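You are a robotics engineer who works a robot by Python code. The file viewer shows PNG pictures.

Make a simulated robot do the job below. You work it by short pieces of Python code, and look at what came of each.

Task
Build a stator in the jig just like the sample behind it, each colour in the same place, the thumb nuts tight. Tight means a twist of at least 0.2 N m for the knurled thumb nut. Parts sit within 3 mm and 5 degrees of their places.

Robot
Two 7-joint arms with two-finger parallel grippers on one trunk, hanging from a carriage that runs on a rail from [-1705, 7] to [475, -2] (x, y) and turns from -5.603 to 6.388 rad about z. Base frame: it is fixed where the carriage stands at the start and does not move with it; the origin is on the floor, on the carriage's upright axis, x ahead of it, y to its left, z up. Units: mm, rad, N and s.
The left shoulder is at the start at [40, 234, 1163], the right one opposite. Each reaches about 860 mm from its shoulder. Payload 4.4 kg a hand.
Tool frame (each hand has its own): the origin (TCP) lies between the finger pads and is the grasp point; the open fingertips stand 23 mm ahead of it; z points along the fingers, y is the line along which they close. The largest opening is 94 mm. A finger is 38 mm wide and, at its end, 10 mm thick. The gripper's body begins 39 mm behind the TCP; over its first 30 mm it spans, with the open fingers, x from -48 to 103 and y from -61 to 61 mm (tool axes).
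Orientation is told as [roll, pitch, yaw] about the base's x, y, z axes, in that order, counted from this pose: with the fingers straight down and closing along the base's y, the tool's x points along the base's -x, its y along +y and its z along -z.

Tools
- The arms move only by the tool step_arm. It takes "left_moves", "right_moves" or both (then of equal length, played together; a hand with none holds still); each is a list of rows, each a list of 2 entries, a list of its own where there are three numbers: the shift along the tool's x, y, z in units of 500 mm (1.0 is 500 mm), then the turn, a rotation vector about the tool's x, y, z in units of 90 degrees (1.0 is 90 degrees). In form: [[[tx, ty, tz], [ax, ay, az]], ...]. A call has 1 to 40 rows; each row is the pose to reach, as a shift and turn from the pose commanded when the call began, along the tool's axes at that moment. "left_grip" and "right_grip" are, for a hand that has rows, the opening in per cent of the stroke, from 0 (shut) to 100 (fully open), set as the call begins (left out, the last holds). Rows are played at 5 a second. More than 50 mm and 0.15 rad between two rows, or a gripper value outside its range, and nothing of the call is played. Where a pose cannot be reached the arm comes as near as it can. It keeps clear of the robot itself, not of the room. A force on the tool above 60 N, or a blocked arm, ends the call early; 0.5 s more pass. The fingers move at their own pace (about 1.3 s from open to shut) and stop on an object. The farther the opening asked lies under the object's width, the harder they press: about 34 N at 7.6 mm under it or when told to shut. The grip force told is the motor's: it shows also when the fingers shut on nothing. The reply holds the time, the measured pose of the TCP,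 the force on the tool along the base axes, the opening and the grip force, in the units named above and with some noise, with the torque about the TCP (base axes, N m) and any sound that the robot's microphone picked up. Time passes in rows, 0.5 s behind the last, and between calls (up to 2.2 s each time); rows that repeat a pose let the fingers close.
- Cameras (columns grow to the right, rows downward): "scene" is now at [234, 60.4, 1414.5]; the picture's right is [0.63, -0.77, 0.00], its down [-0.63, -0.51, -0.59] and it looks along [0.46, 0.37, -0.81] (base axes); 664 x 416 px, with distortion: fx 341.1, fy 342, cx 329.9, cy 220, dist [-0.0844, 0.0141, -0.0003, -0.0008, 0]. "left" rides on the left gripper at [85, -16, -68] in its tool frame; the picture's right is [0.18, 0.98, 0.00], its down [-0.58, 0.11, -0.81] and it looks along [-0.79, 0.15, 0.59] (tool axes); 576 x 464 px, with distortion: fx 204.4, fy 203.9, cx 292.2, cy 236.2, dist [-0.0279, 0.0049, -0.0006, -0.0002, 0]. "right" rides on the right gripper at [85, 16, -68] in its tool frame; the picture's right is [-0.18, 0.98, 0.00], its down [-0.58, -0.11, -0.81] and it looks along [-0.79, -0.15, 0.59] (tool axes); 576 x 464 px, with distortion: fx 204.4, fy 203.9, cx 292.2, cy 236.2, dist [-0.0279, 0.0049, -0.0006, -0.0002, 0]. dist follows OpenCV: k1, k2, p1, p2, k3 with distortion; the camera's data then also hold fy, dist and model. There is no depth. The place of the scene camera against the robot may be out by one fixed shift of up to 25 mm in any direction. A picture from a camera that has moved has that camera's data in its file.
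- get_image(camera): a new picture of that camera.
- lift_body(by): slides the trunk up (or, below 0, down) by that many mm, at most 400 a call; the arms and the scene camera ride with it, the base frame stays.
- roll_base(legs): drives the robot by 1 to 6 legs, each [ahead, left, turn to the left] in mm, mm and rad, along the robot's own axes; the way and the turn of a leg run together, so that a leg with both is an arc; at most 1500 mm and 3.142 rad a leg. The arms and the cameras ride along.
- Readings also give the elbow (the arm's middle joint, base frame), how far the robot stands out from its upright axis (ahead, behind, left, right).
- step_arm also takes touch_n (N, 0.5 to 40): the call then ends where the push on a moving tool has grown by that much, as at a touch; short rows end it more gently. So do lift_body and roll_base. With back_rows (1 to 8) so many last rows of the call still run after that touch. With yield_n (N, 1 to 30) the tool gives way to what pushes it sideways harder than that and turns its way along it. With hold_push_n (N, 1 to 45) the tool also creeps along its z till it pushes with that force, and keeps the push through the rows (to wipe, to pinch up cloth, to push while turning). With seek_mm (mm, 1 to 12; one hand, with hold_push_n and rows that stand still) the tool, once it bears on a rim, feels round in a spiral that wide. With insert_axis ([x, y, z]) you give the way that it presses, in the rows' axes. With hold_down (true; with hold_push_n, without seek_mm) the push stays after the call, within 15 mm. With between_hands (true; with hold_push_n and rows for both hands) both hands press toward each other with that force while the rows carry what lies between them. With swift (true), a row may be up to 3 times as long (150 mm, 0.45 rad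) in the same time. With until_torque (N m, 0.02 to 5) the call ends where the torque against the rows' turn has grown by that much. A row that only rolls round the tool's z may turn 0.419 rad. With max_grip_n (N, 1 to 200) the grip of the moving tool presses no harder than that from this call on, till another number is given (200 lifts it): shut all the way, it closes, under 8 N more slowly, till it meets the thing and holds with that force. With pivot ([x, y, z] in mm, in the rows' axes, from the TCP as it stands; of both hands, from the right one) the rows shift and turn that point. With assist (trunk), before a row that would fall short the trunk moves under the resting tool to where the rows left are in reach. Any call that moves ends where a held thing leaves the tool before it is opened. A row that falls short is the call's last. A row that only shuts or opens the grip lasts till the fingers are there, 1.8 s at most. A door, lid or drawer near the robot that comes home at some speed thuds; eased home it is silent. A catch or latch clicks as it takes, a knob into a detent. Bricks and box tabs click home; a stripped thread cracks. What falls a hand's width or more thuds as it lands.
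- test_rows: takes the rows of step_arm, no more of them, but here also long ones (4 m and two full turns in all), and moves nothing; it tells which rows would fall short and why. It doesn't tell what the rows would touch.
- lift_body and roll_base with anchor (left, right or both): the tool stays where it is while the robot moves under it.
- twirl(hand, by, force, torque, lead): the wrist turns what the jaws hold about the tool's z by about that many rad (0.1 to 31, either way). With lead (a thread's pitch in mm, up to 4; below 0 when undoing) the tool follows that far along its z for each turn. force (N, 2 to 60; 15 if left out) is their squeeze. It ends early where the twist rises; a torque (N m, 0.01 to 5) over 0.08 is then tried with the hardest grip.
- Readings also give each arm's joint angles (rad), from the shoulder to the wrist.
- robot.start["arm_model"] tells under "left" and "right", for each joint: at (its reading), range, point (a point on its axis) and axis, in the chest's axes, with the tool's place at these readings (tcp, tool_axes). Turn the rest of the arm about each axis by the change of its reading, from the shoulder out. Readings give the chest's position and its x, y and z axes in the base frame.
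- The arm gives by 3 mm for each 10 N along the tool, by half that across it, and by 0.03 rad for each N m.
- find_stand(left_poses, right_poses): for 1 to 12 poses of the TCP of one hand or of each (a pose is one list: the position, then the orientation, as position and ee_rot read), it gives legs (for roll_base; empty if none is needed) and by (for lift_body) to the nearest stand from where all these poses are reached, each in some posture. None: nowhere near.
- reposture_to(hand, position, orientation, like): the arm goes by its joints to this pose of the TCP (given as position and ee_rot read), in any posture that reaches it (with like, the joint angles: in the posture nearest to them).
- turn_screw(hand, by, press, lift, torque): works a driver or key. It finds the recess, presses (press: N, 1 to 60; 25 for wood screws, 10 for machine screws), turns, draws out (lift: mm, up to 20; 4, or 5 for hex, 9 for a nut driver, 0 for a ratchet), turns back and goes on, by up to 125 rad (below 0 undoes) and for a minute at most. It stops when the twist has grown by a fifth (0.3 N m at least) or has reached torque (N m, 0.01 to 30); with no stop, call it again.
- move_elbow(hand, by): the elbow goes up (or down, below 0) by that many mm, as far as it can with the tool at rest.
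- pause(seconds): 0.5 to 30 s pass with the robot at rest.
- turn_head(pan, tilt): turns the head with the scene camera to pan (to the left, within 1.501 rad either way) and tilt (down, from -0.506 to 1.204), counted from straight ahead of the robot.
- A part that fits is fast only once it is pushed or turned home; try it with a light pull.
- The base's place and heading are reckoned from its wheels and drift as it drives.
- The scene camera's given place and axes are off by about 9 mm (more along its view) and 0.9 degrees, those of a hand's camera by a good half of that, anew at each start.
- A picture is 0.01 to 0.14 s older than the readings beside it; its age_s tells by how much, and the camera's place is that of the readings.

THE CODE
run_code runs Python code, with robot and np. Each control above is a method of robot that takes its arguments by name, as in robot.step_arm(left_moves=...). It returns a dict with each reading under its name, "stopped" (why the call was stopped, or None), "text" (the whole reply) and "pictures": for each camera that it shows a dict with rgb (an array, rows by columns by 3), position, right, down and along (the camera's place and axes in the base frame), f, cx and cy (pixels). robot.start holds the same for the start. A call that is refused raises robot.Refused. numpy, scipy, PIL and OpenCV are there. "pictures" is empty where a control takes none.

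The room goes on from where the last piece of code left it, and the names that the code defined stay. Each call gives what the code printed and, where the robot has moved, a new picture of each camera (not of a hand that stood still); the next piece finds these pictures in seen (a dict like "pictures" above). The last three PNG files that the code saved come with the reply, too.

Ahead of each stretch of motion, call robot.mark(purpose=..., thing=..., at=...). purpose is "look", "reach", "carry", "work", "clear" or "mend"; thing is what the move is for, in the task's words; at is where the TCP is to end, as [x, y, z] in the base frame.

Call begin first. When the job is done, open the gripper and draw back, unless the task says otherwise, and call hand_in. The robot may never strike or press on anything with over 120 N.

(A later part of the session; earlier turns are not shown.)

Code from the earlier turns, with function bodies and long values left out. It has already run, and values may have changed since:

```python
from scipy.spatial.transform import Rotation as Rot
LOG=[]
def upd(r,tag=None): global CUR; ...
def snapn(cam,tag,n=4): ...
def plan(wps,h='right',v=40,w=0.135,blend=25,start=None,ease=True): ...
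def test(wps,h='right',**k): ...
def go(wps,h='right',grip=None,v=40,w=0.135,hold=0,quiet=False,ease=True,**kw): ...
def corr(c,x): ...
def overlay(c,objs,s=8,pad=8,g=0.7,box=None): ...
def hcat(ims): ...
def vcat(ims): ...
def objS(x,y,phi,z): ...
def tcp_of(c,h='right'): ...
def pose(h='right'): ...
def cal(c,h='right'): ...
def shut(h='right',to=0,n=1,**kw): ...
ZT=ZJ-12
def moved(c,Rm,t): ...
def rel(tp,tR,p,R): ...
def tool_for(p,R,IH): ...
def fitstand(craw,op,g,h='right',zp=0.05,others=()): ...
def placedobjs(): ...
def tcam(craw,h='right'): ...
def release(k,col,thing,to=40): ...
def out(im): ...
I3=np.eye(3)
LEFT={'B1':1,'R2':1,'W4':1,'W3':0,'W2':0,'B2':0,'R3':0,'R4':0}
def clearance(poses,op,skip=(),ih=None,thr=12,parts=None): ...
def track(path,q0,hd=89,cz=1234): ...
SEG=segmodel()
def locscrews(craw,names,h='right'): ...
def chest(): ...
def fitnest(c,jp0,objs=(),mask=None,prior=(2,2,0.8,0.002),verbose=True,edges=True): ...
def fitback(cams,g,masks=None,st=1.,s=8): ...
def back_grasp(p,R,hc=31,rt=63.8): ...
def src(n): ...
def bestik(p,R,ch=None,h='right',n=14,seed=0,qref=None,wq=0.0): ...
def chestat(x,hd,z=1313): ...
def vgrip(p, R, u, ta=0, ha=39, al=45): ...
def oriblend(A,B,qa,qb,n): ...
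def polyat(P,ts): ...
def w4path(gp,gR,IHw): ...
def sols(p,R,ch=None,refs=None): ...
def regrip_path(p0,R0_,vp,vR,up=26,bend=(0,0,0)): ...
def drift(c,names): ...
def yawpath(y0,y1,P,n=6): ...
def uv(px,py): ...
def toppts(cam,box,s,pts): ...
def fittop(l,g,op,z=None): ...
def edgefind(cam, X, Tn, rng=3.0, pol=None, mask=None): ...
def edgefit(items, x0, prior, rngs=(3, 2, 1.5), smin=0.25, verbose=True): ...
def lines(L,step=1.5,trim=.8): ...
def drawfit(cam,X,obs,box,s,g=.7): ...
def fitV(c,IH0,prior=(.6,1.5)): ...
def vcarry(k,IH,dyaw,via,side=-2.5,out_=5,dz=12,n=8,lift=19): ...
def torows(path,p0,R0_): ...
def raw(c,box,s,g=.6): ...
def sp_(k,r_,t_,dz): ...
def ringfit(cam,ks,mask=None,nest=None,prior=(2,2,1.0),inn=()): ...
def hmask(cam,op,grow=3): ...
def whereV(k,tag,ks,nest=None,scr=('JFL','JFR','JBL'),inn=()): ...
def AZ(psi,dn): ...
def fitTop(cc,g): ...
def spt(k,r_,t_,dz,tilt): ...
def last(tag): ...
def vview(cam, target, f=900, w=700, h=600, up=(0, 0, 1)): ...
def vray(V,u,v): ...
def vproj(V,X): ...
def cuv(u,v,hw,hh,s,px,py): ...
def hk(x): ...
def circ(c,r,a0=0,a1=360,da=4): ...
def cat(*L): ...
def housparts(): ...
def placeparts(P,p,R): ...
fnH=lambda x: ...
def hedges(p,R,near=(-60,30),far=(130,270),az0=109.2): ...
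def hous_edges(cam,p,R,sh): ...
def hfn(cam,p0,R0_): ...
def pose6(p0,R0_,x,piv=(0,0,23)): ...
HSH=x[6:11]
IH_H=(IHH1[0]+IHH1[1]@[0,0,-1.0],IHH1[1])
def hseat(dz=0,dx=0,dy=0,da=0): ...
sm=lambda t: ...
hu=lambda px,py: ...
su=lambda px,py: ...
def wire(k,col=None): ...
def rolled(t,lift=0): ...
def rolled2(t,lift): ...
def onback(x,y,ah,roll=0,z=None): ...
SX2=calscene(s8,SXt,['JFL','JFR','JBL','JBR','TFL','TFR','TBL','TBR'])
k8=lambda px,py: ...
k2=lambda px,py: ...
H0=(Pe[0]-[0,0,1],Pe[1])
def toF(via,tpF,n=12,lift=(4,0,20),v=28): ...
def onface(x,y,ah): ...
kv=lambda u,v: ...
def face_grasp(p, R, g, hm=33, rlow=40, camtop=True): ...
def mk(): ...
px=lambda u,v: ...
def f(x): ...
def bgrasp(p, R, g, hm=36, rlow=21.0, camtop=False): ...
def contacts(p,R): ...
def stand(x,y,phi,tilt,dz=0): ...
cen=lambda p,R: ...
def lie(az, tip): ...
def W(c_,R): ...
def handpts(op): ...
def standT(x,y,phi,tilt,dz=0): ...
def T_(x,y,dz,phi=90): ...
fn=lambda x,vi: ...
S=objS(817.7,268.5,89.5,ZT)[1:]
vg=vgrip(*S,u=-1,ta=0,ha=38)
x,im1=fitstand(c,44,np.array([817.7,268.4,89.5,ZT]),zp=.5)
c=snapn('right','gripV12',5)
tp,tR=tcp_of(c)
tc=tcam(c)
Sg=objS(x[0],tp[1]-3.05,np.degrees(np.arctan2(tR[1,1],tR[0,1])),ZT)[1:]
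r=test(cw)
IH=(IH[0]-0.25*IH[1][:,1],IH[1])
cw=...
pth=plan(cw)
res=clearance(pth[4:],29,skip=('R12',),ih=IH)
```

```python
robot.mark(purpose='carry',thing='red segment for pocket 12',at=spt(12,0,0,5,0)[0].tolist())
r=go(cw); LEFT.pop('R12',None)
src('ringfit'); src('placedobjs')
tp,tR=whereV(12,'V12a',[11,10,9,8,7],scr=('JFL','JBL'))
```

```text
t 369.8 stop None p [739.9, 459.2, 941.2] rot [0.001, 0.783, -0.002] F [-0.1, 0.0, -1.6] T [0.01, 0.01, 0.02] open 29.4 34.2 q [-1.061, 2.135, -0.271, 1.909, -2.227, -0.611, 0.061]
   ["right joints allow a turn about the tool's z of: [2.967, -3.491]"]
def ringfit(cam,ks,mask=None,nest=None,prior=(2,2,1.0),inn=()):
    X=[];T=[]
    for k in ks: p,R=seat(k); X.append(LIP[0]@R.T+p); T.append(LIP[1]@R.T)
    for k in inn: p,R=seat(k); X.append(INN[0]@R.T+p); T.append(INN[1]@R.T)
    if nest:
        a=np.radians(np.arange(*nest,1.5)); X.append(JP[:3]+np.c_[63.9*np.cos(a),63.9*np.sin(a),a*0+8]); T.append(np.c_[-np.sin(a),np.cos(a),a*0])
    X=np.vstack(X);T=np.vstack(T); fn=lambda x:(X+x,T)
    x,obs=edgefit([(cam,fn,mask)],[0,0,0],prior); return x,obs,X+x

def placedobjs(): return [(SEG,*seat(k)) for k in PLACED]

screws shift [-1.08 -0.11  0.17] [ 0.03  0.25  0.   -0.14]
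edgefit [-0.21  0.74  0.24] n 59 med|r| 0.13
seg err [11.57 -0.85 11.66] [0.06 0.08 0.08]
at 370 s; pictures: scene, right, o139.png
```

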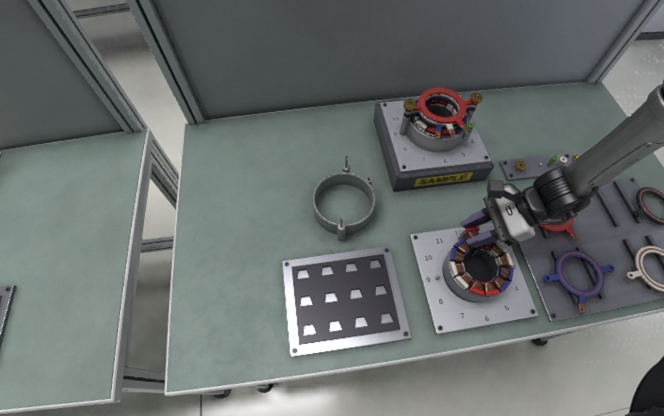

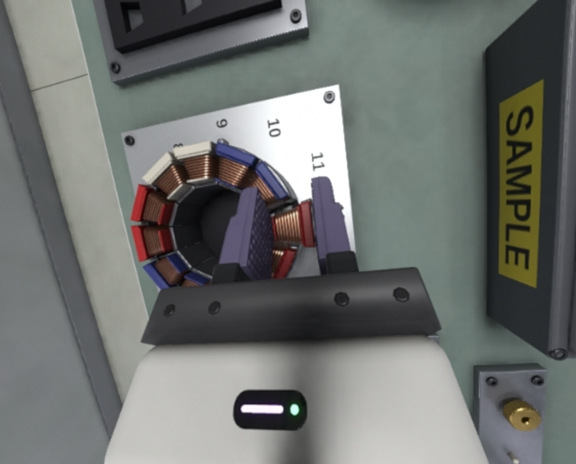

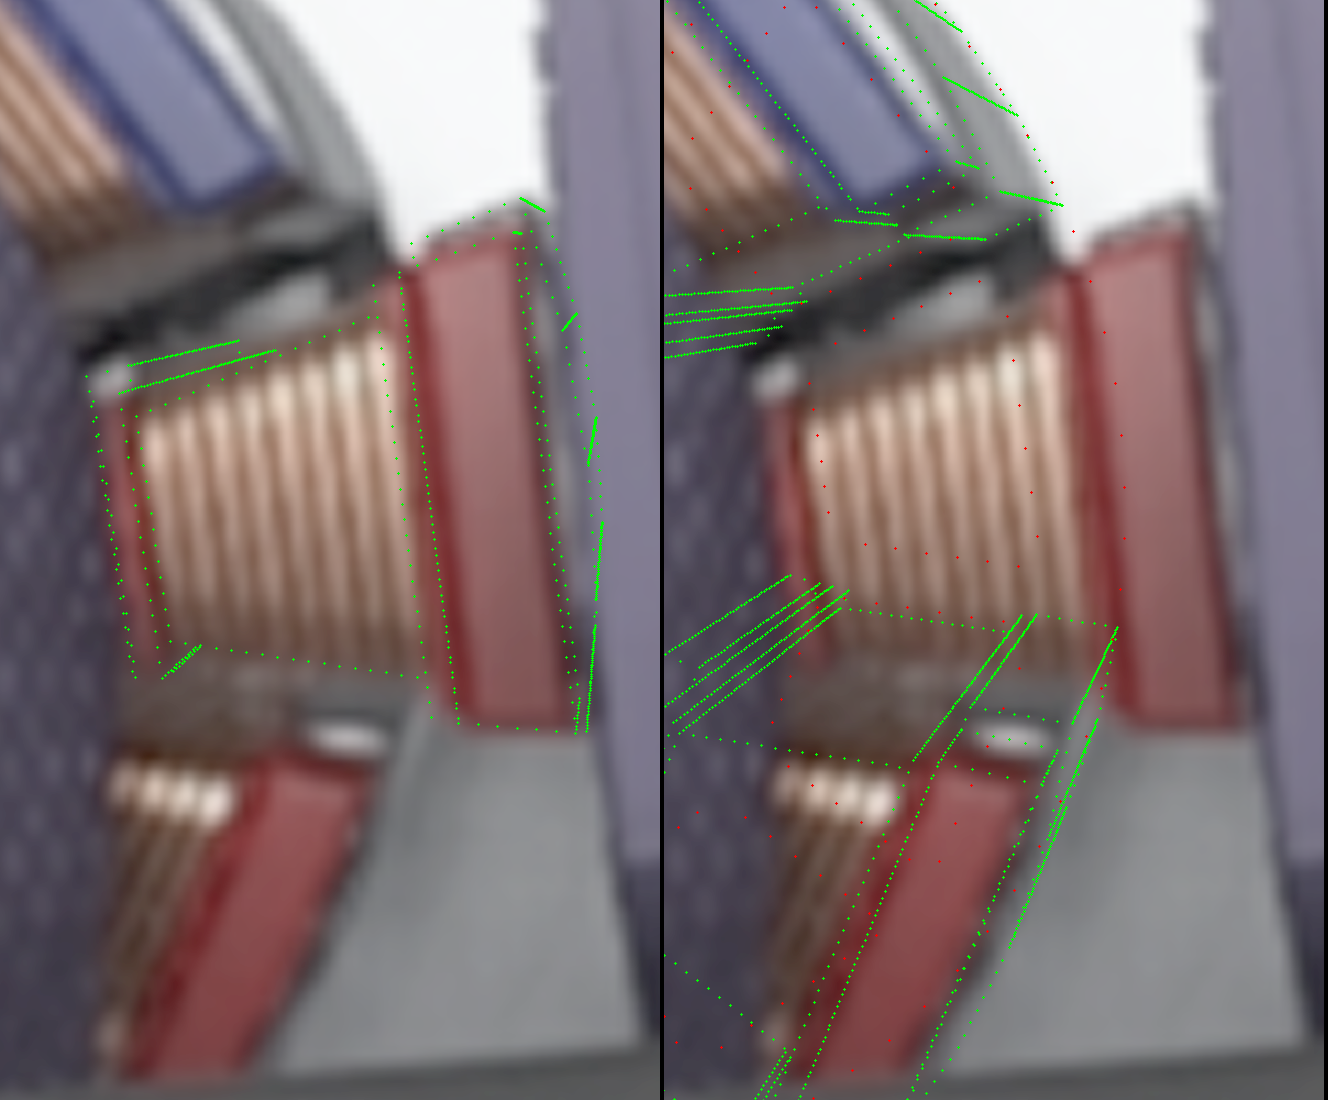

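```python
def relto(target,loc):
    # commanded pose that brings the localised tool pose 'loc' to 'target'
    p0,R0_=pose(); return p0+(target[0]-loc[0]), target[1]@loc[1].T@R0_
loc=(tp,tR)
r=go([(*relto(spt(12,6,-.1,11.7,-.3),loc),4),(*relto(spt(12,-.5,0,11.5,-.5),loc),2.5)],touch_n=4)
tp,tR=whereV(12,'V12b',[11,10,9,8,7],scr=('JFL','JBL'))
```

```text
t 371.2 stop None p [739.5, 447.6, 941.8] rot [0.013, 0.782, 0.005] F [0.0, -0.1, -1.2] T [-0.03, -0.01, -0.02] open 29.3 33.5 q [-1.035, 2.105, -0.286, 1.948, -2.218, -0.574, 0.017]
   ["right joints allow a turn about the tool's z of: [3.142, -3.491]"]
screws shift [-1.15  0.01  0.3 ] [ 0.04  0.25 -0.01 -0.14]
edgefit [-0.22 -0.2  -0.41] n 59 med|r| 0.1
seg err [ 0.77 -0.32 12.8 ] [ 0.   -0.54 -0.03]
at 371 s; pictures: scene, right, o140.png
```

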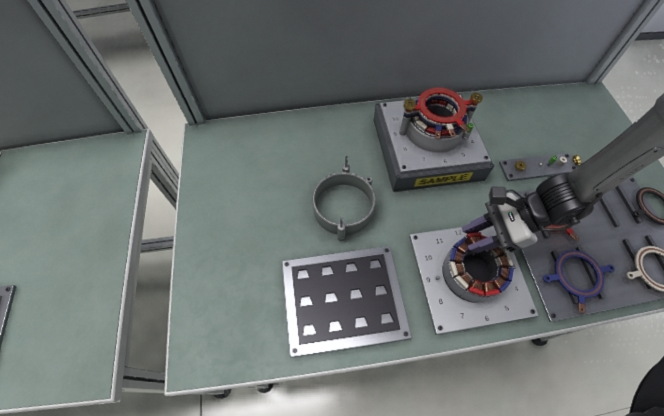

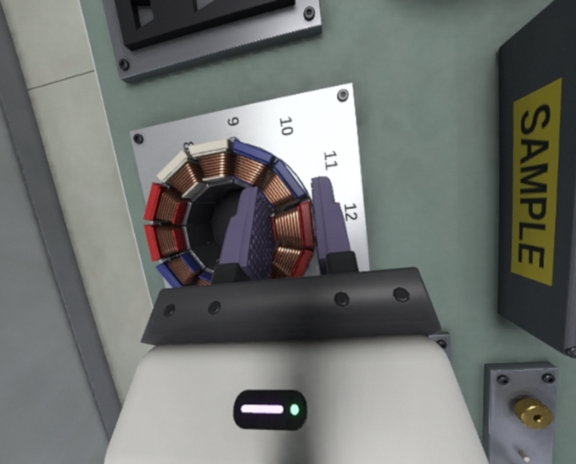

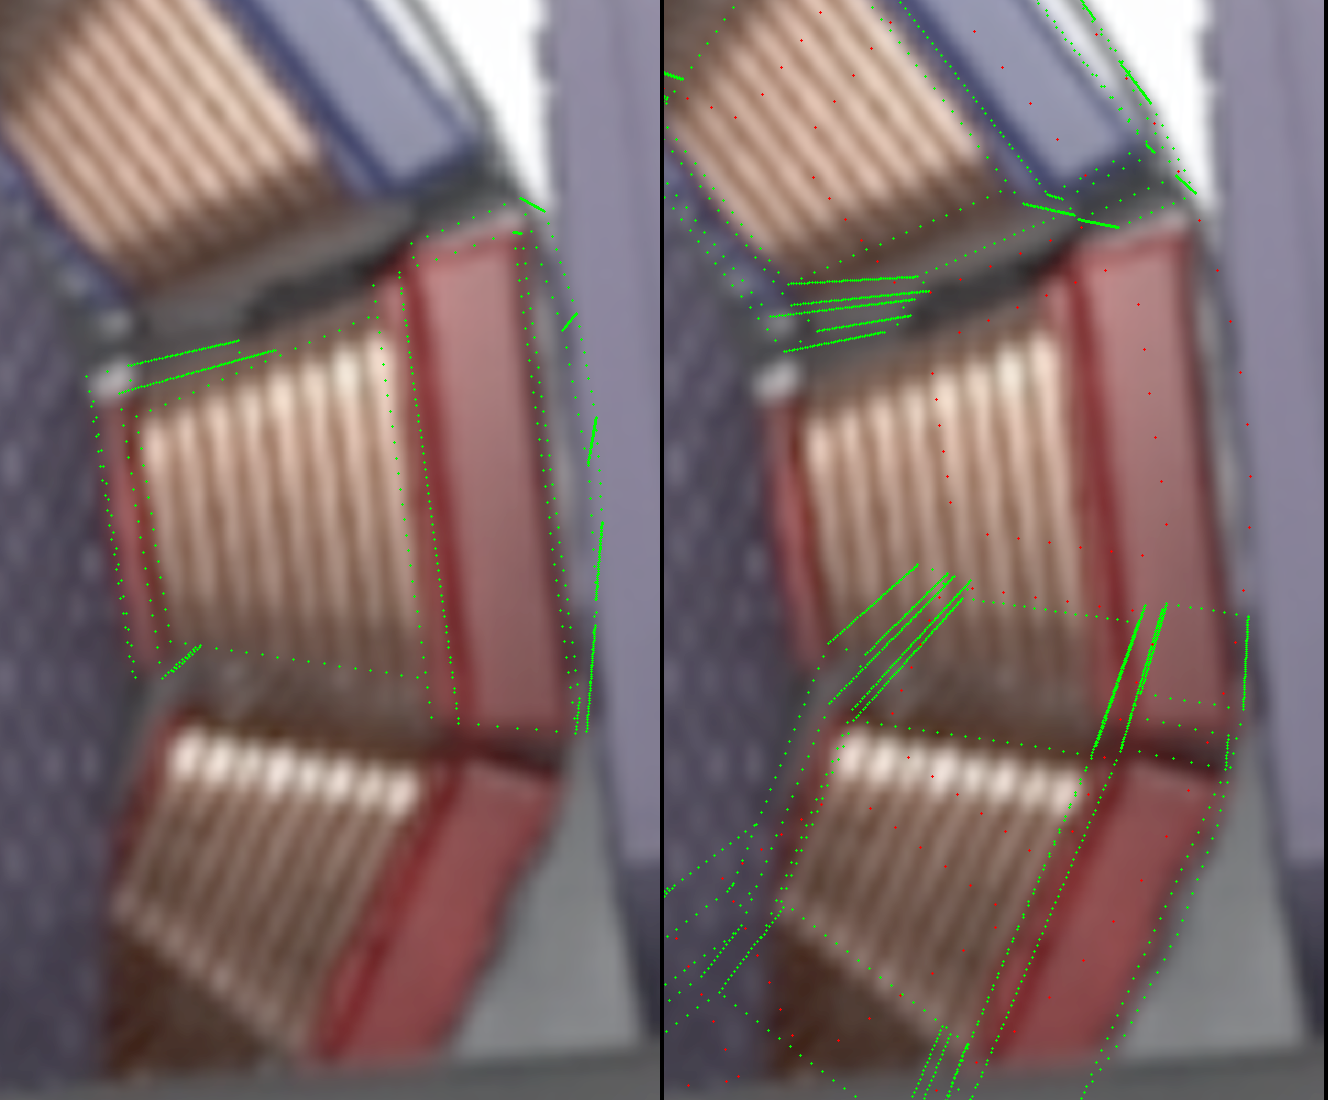

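```python
loc=(tp,tR)
r=go([(*relto(spt(12,-.5,-.25,10.8,-.5),loc),1.6),(*relto(spt(12,-.5,-.25,4.5,-.5),loc),1.6)],touch_n=3)
tp,tR=whereV(12,'V12c',[11,10,9,8,7],scr=('JFL','JBL'))
```

```text
t 372.9 stop stopped in row 6 (right hand): the force on the tool changed by as much as was asked; the commanded pose now lies on the row's line, as far along as the tool got p [739.4, 445.6, 938.5] rot [0.011, 0.782, 0.005] F [0.2, -0.8, -1.3] T [0.02, 0.02, 0.0] open 29.4 34.1 q [-1.054, 2.096, -0.269, 1.944, -2.218, -0.567, 0.01]
   ["right joints allow a turn about the tool's z of: [3.142, -3.491]", "stopped in row 6 (right hand): the force on the tool changed by as much as was asked; the commanded pose now lies on the row's line, as far along as the tool got"]
screws shift [-0.5   0.07  0.85] [ 0.09  0.13 -0.06 -0.08]
edgefit [-0.15 -0.26 -0.31] n 58 med|r| 0.1
seg err [-1.05  0.    8.37] [-0.06 -0.5  -0.01]
at 373 s; pictures: scene, right, o141.png
```

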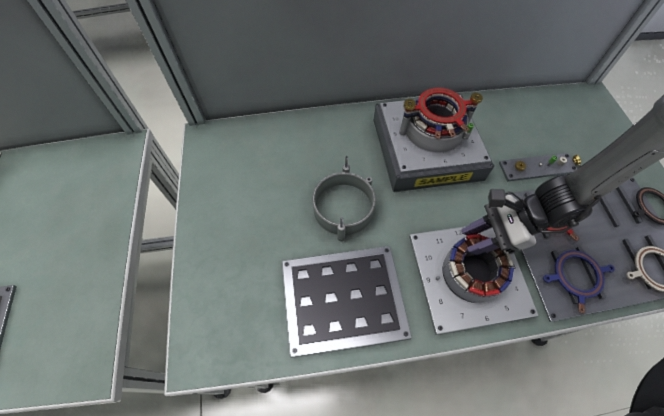

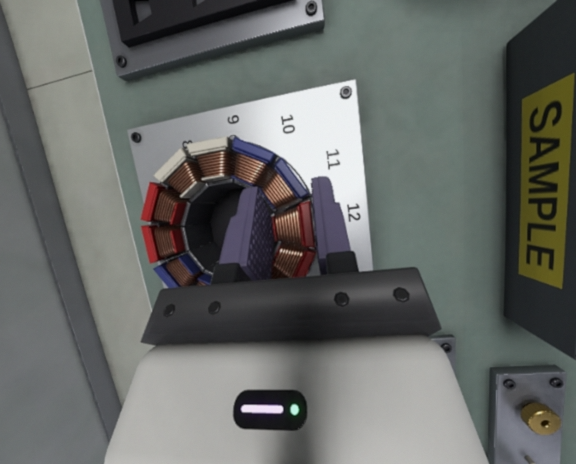

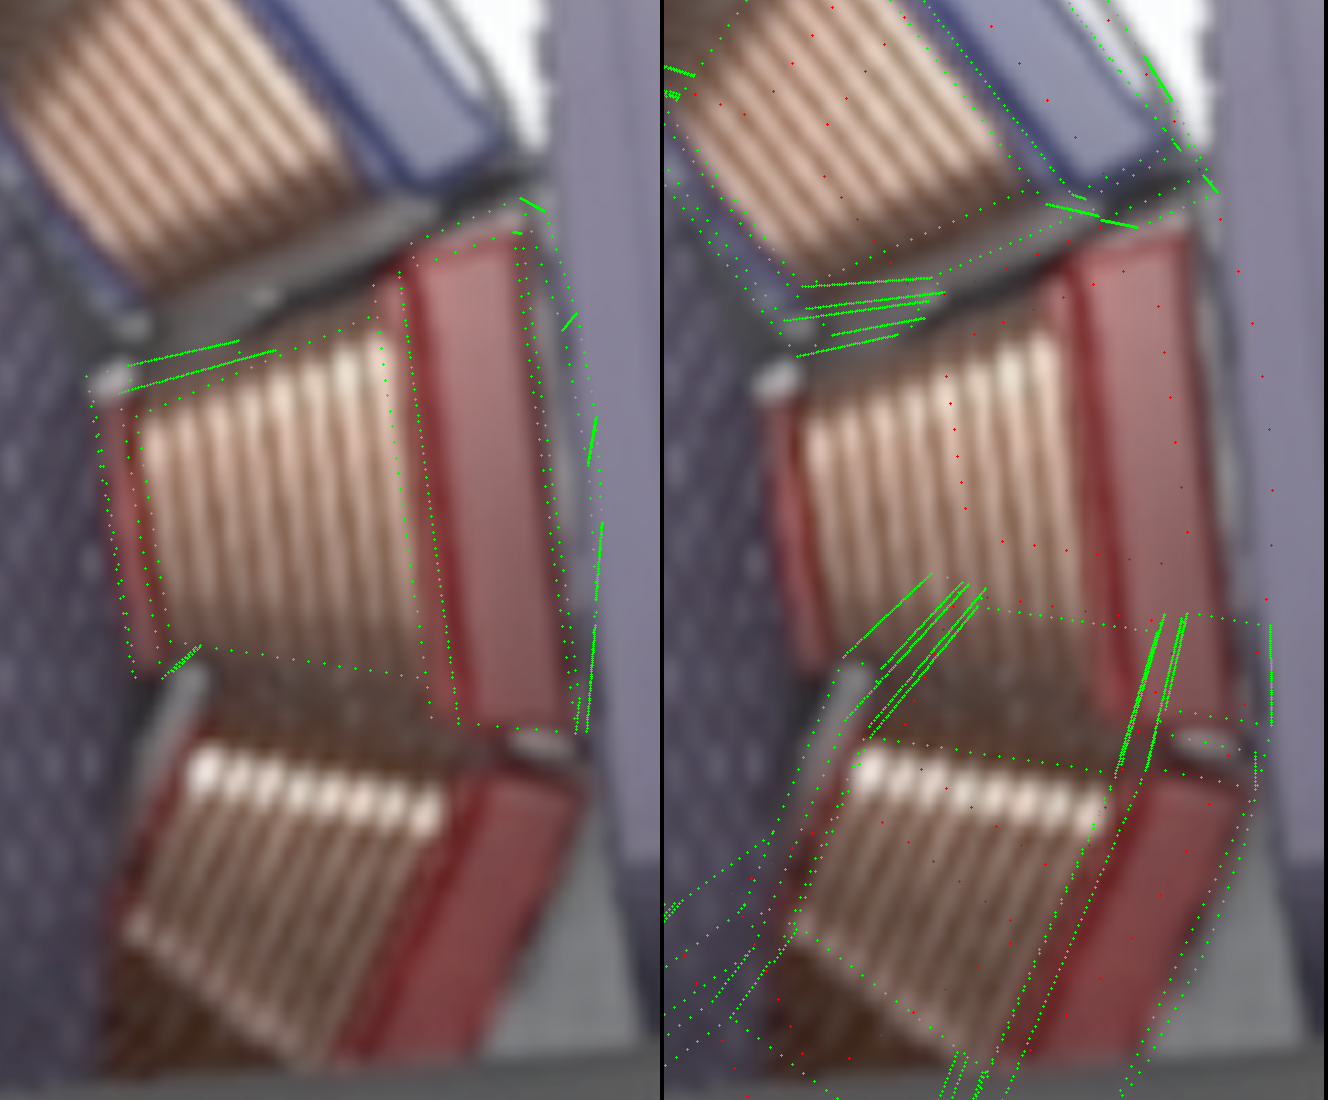

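```python
loc=(tp,tR)
r=go([(*relto(spt(12,-.25,-.25,9.0,-.5),loc),1.0),(*relto(spt(12,-.25,-.25,4.5,-.5),loc),1.3)],touch_n=3.5)
tp,tR=whereV(12,'V12d',[11,10,9,8,7],scr=('JFL','JBL'))
```

```text
t 375.0 stop stopped in row 7 (right hand): the force on the tool changed by as much as was asked; the commanded pose now lies on the row's line, as far along as the tool got p [739.2, 446.7, 932.6] rot [0.014, 0.784, 0.008] F [-1.0, -0.3, -1.3] T [0.0, 0.05, -0.02] open 29.3 33.6 q [-1.077, 2.091, -0.251, 1.93, -2.22, -0.572, 0.009]
   ["right joints allow a turn about the tool's z of: [3.142, -3.491]", "stopped in row 7 (right hand): the force on the tool changed by as much as was asked; the commanded pose now lies on the row's line, as far along as the tool got"]
screws shift [-0.57 -0.47  0.12] [ 0.02  0.11  0.02 -0.06]
edgefit [-0.2   0.   -0.31] n 58 med|r| 0.1
seg err [-0.22 -0.3   3.77] [ 0.09 -0.51  0.08]
at 375 s; pictures: scene, right, o142.png
```

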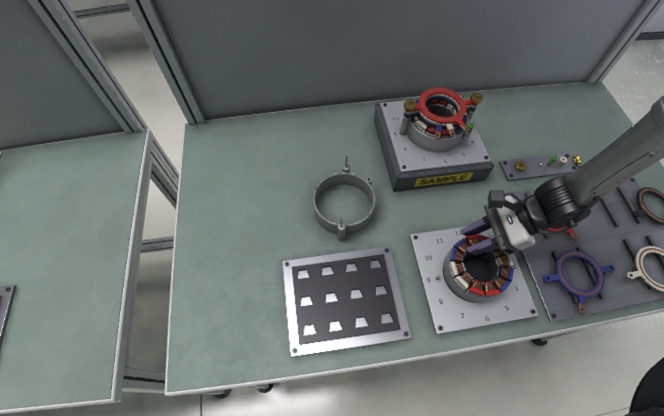

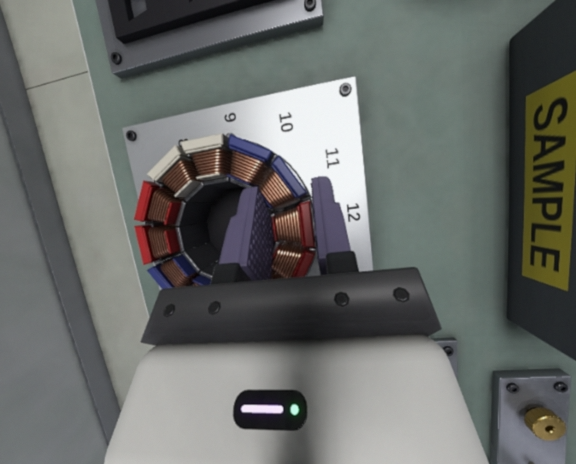

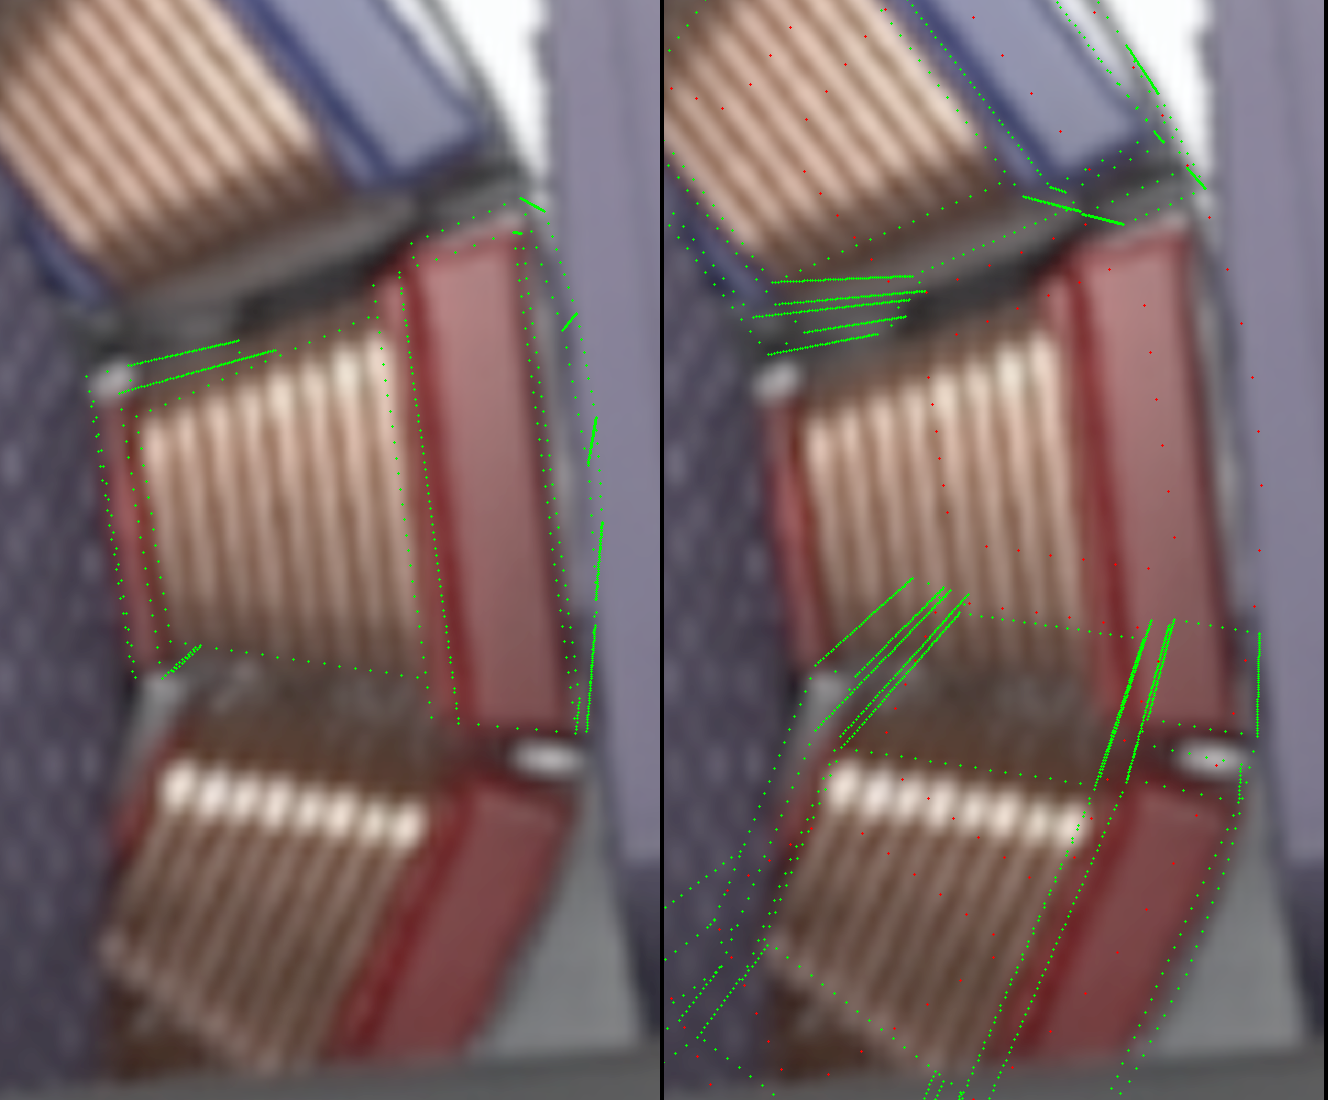

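```python
release(12,'red','red segment in pocket 12',35.5)
c=snapn('right','V12e',5); l=locscrews(c,['JFL','JBL']); cc=cal(l); x,obs,X=ringfit(cc,[11,10,9,8,7],hmask(cc,36)); cc=cal(moved(l,I3,-x))
out(overlay(cc,placedobjs(),11,box=(250,170,330,280),g=.6))
```

```text
t 376.0 stop None p [739.5, 447.0, 932.5] rot [0.014, 0.784, 0.008] F [-0.7, 0.2, -0.2] T [-0.01, -0.01, 0.02] open 35.3 0.0 q [-1.079, 2.091, -0.25, 1.929, -2.22, -0.572, 0.01]
   ["right joints allow a turn about the tool's z of: [3.142, -3.491]"]
screws shift [-0.56 -0.49  0.13] [ 0.02  0.13  0.02 -0.08]
edgefit [-0.2  -0.05 -0.31] n 59 med|r| 0.11
at 376 s; pictures: scene, right, o143.png
```

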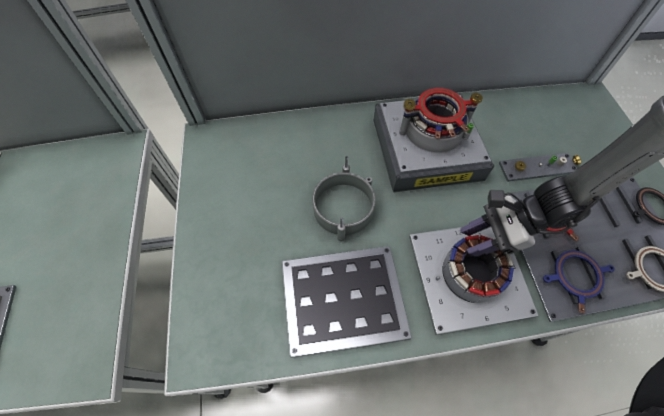

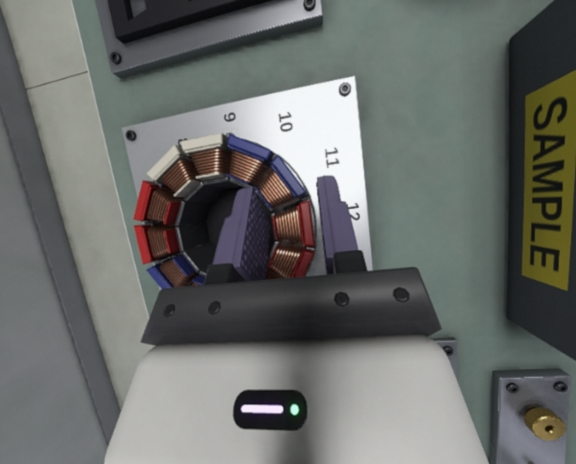

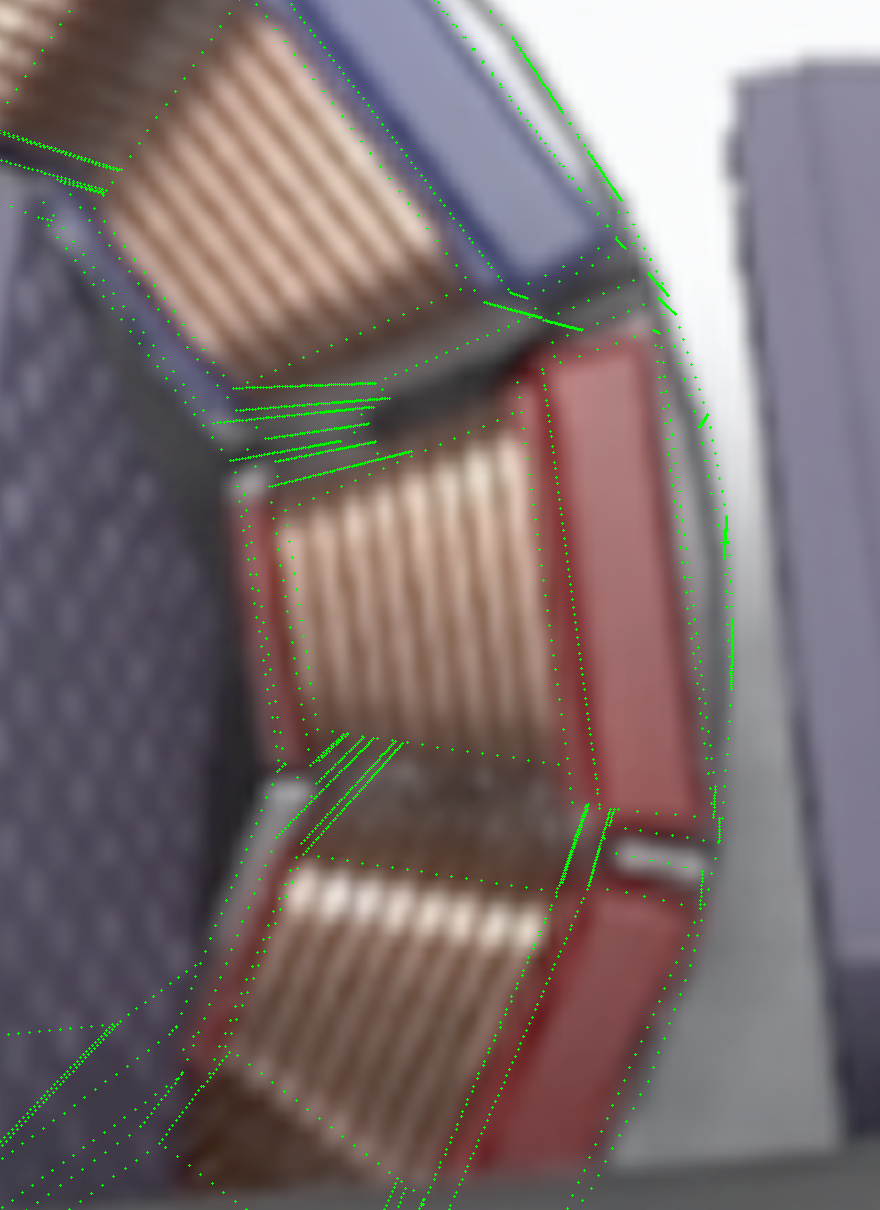

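```python
for i,e in enumerate(LOG):
    r=e['r']
    if 272<r['time']<316 and e['cam']=='right': print(i,e['tag'],r['time'],r['right_position'],r['right_ee_rot'],r['right_opening'],r['right_force'],r['right_ft_torque'],r['stopped'])
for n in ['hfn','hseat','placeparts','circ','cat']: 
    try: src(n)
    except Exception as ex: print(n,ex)
print(IH_H,H0)
```

```text
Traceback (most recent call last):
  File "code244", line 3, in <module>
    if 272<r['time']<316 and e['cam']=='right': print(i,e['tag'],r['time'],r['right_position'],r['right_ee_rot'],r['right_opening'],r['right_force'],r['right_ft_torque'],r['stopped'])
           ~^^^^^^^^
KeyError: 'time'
at 376 s; pictures: none, as the robot has not moved
```

```python
out(vcat([hcat([raw(LOG[i]['pic'],(60,60,520,330),2,.7) for i in (114,115)]),hcat([raw(LOG[i]['pic'],(60,60,520,330),2,.7) for i in (118,120)])]))
print([ (i,LOG[i]['tag'],LOG[i]['cam']) for i in range(108,126)])
out(hcat([raw(LOG[i]['pic'],(280,120,560,340),3,.7) for i in range(108,126) if LOG[i]['cam']=='scene'][1:4]))
```

```text
[(108, 'rel4', 'right'), (109, 's12', 'scene'), (110, 'Hpre', 'right'), (111, 's13', 'scene'), (112, 'Hgrip', 'right'), (113, 'sHgrip', 'scene'), (114, 'Hup', 'right'), (115, 'Hover', 'right'), (116, 'sHover', 'scene'), (117, 'Lmis', 'left'), (118, 'Hm1', 'right'), (119, 'sHm1', 'scene'), (120, 'Hm2', 'right'), (121, 'sHm2', 'scene'), (122, 'Hm3', 'right'), (123, 'sHm4', 'scene'), (124, 'Hrel', 'right'), (125, 'R12pre', 'right')]
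at 376 s; pictures: o144.png
```

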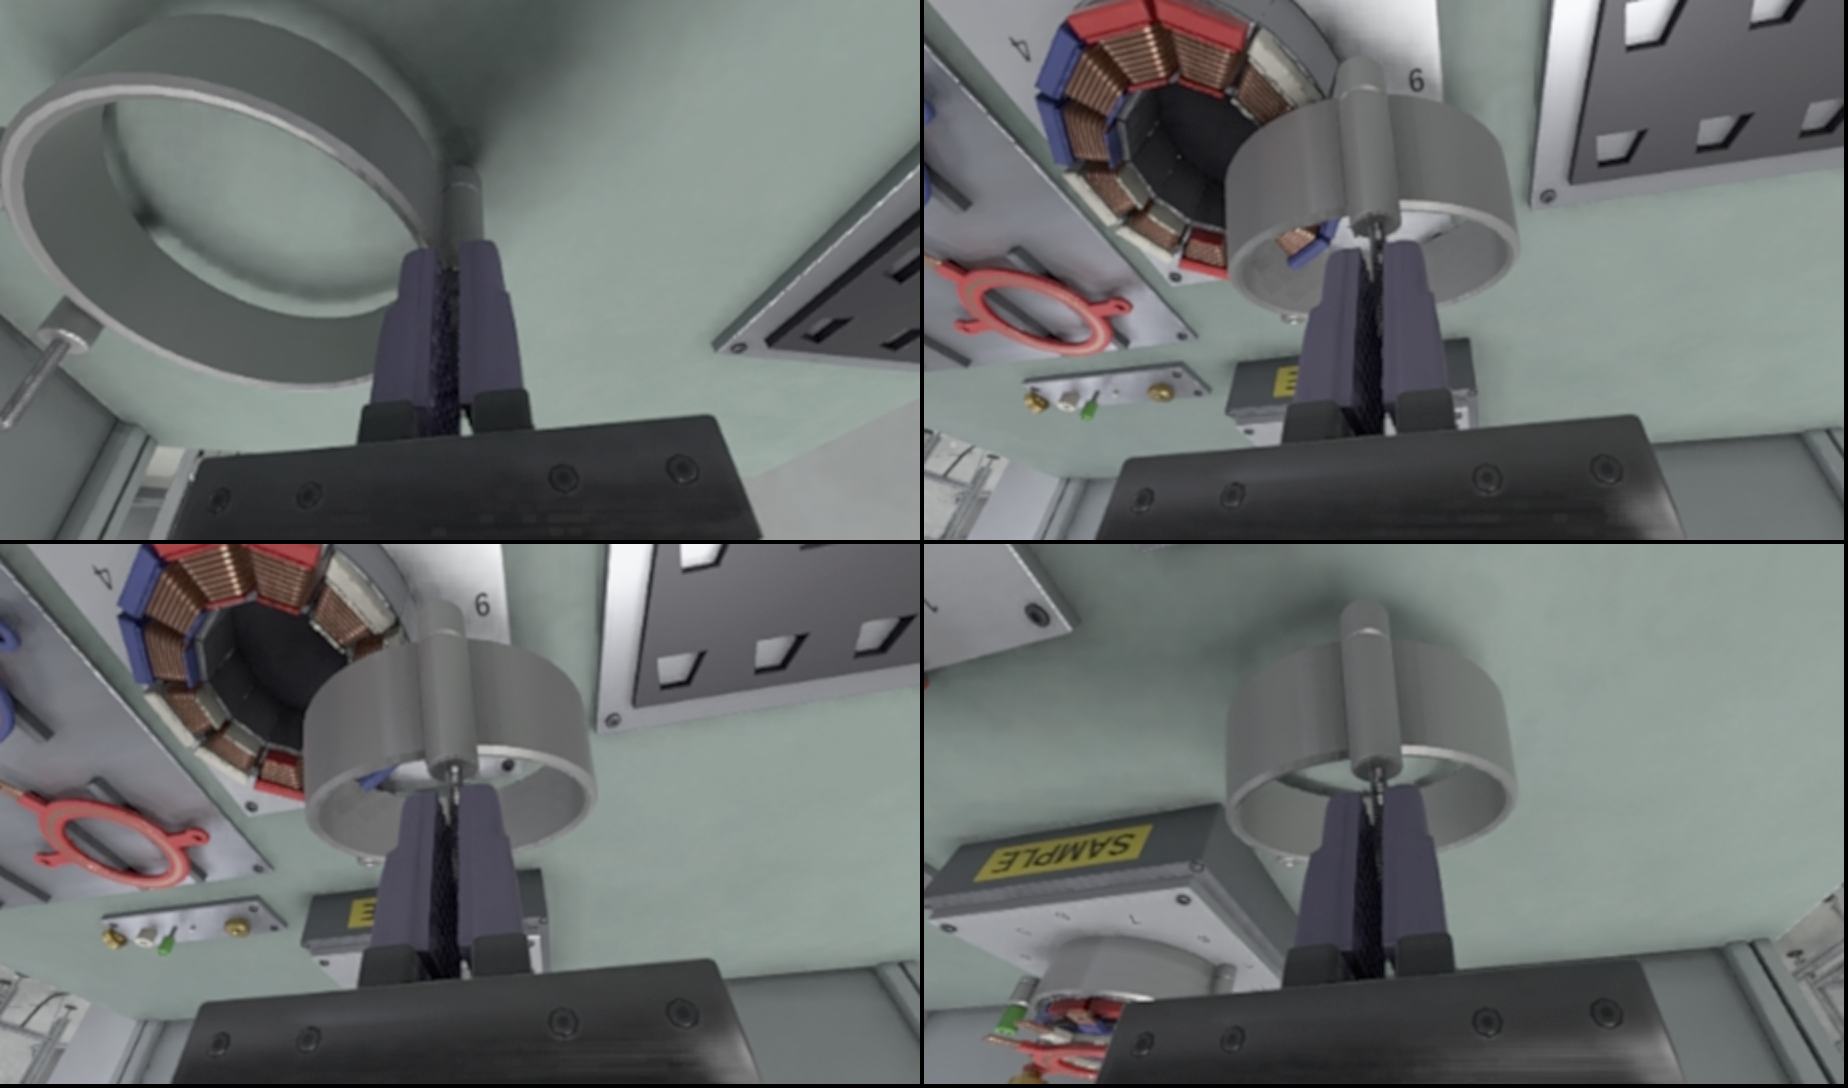

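```python
IHh=(np.array([0,-77.8,84.0]),np.array([[0,-1,0],[-1,0,0],[0,0,-1.]]))
gH=tool_for(*H0,IHh); print(gH)
p0,R0_=pose(); pre=(gH[0]+[0,0,44],gH[1])
ob=oriblend((p0+[0,0,35],R0_),pre,CUR['right_joint angles'],[0.9,1.5,-1.5,1.6,1.5,-1.0,0.1],6)
for p,R in ob: print(p.round(0),R[:,2].round(2),R[:,0].round(2))
def tiltyaw(xaz,lean,laz):
    # tool x toward azimuth xaz (fingers down), then the hand leans by 'lean' toward azimuth laz
    a=np.radians(xaz); x=np.array([np.cos(a),np.sin(a),0]); z=np.array([0,0,-1.]); R=np.c_[x,np.cross(z,x),z]
    b=np.radians(laz); return Rot.from_rotvec(np.radians(lean)*np.array([-np.sin(b),np.cos(b),0])).as_matrix()@R
print(Rot.from_matrix(tiltyaw(180,45,0).T@R0_).magnitude())
wps=[(p0+[0,0,30],R0_,10),(np.array([700,460,985.]),tiltyaw(150,36,-15)),(np.array([635,485,992.]),tiltyaw(100,24,-40)),(np.array([560,508,992.]),tiltyaw(50,12,-60)),(np.array([495,523,985.]),tiltyaw(2,3,-70)),(*pre,15)]
path=plan(wps); print(len(path)); clearance(path[3:],35); print(track(path,CUR['right_joint angles'],hd=np.degrees(1.975),cz=chest()[0][2]).round(2)[::3]); r=test(wps)
```

```text
(array([478.33, 525.96, 933.71]), array([[ 0.99, -0.17,  0.  ],
       [-0.17, -0.99,  0.  ],
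       [ 0.  ,  0.  , -1.  ]]))
[741. 446. 968.] [-0.71  0.01 -0.71] [-0.71 -0.    0.71]
[ 785.  532. 1014.] [-0.66  0.6  -0.45] [-0.27  0.37  0.89]
[ 838.  580. 1016.] [-0.27  0.93 -0.25] [0.4  0.35 0.85]
[838. 597. 966.] [ 0.11  0.93 -0.36] [0.85 0.1  0.52]
[749. 597. 911.] [ 0.2   0.71 -0.68] [ 0.98 -0.13  0.16]
[606. 576. 911.] [ 0.06  0.38 -0.92] [ 0.97 -0.22 -0.02]
[478. 526. 978.] [-0. -0. -1.] [ 0.99 -0.17 -0.  ]
0.009128686183386275
30
{}
[[  -1.06    2.1    -0.27    1.93   -2.22   -0.58    0.01    0.   1372.2 ]
 [  -0.94    2.14   -0.37    2.     -2.19   -0.57    0.04    0.   1400.23]
 [  -0.8     2.09   -0.32    2.14   -1.86   -0.26    0.1     0.03 1412.62]
 [  -0.91    2.33   -0.26    2.22   -1.06   -0.39   -0.14    0.02 1440.43]
 [  -0.97    2.52   -0.19    2.26   -0.64   -0.46    0.02    0.01 1455.52]
 [  -0.99    2.57   -0.03    2.24   -0.06   -0.41   -0.05    0.04 1456.66]
 [  -1.03    2.57    0.15    2.19    0.6    -0.42   -0.24    0.04 1446.91]
 [  -1.09    2.57    0.32    2.1     1.09   -0.51   -0.28    0.01 1430.59]
 [  -1.15    2.57    0.45    2.02    1.35   -0.61   -0.13    6.58 1415.6 ]
 [  -1.15    2.57    0.51    1.97    1.57   -0.65    0.07   31.03 1416.7 ]]
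30 rows: every row is in reach
at 376 s; pictures: scene
```

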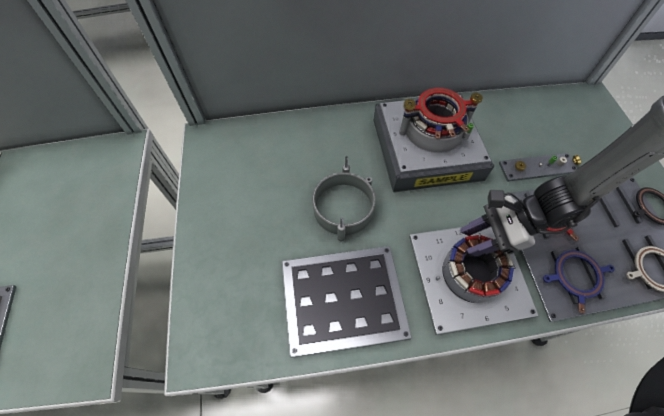

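```python
robot.mark(purpose='reach',thing='housing',at=gH[0].tolist())
r=go(wps)
c=snapn('right','Hpre2',6); cs=snapn('scene','s12all',4); cc=cal(c)
print(HSH)
hf=hfn(cc,*H0); fn=lambda x:hf(*pose6(H0[0],H0[1],np.r_[x[:3],0,0,x[3]]),HSH)
x,obs=edgefit([(cc,fn,hmask(cc,36))],[0,0,1,0],[2,2,1,2]); Hn=pose6(*H0,np.r_[x[:3],0,0,x[3]]); print(Hn[0],Hn[0]+Hn[1]@[-77.8,0,0])
out(drawfit(cc,fn(x)[0],obs[0],(40,40,400,280),4))
out(overlay(corr(cs,SX2),placedobjs(),12,8))
```

```text
t 382.5 stop None p [479.2, 527.5, 977.6] rot [0.001, 0.0, 2.969] F [-0.1, 0.6, -0.9] T [0.0, 0.0, 0.01] open 35.3 0.2 q [0.559, 0.527, -0.632, 1.84, -2.358, 1.943, 2.885]
   ["right joints allow a turn about the tool's z of: [0.175, -6.283]"]
[65.68 71.12 43.93 77.83  2.8 ]
edgefit [0.87 0.84 0.54 1.27] n 145 med|r| 0.1
[490.73 603.65 850.25] [479.34 526.69 850.25]
at 382 s; pictures: scene, right, o146.png, o147.png
```

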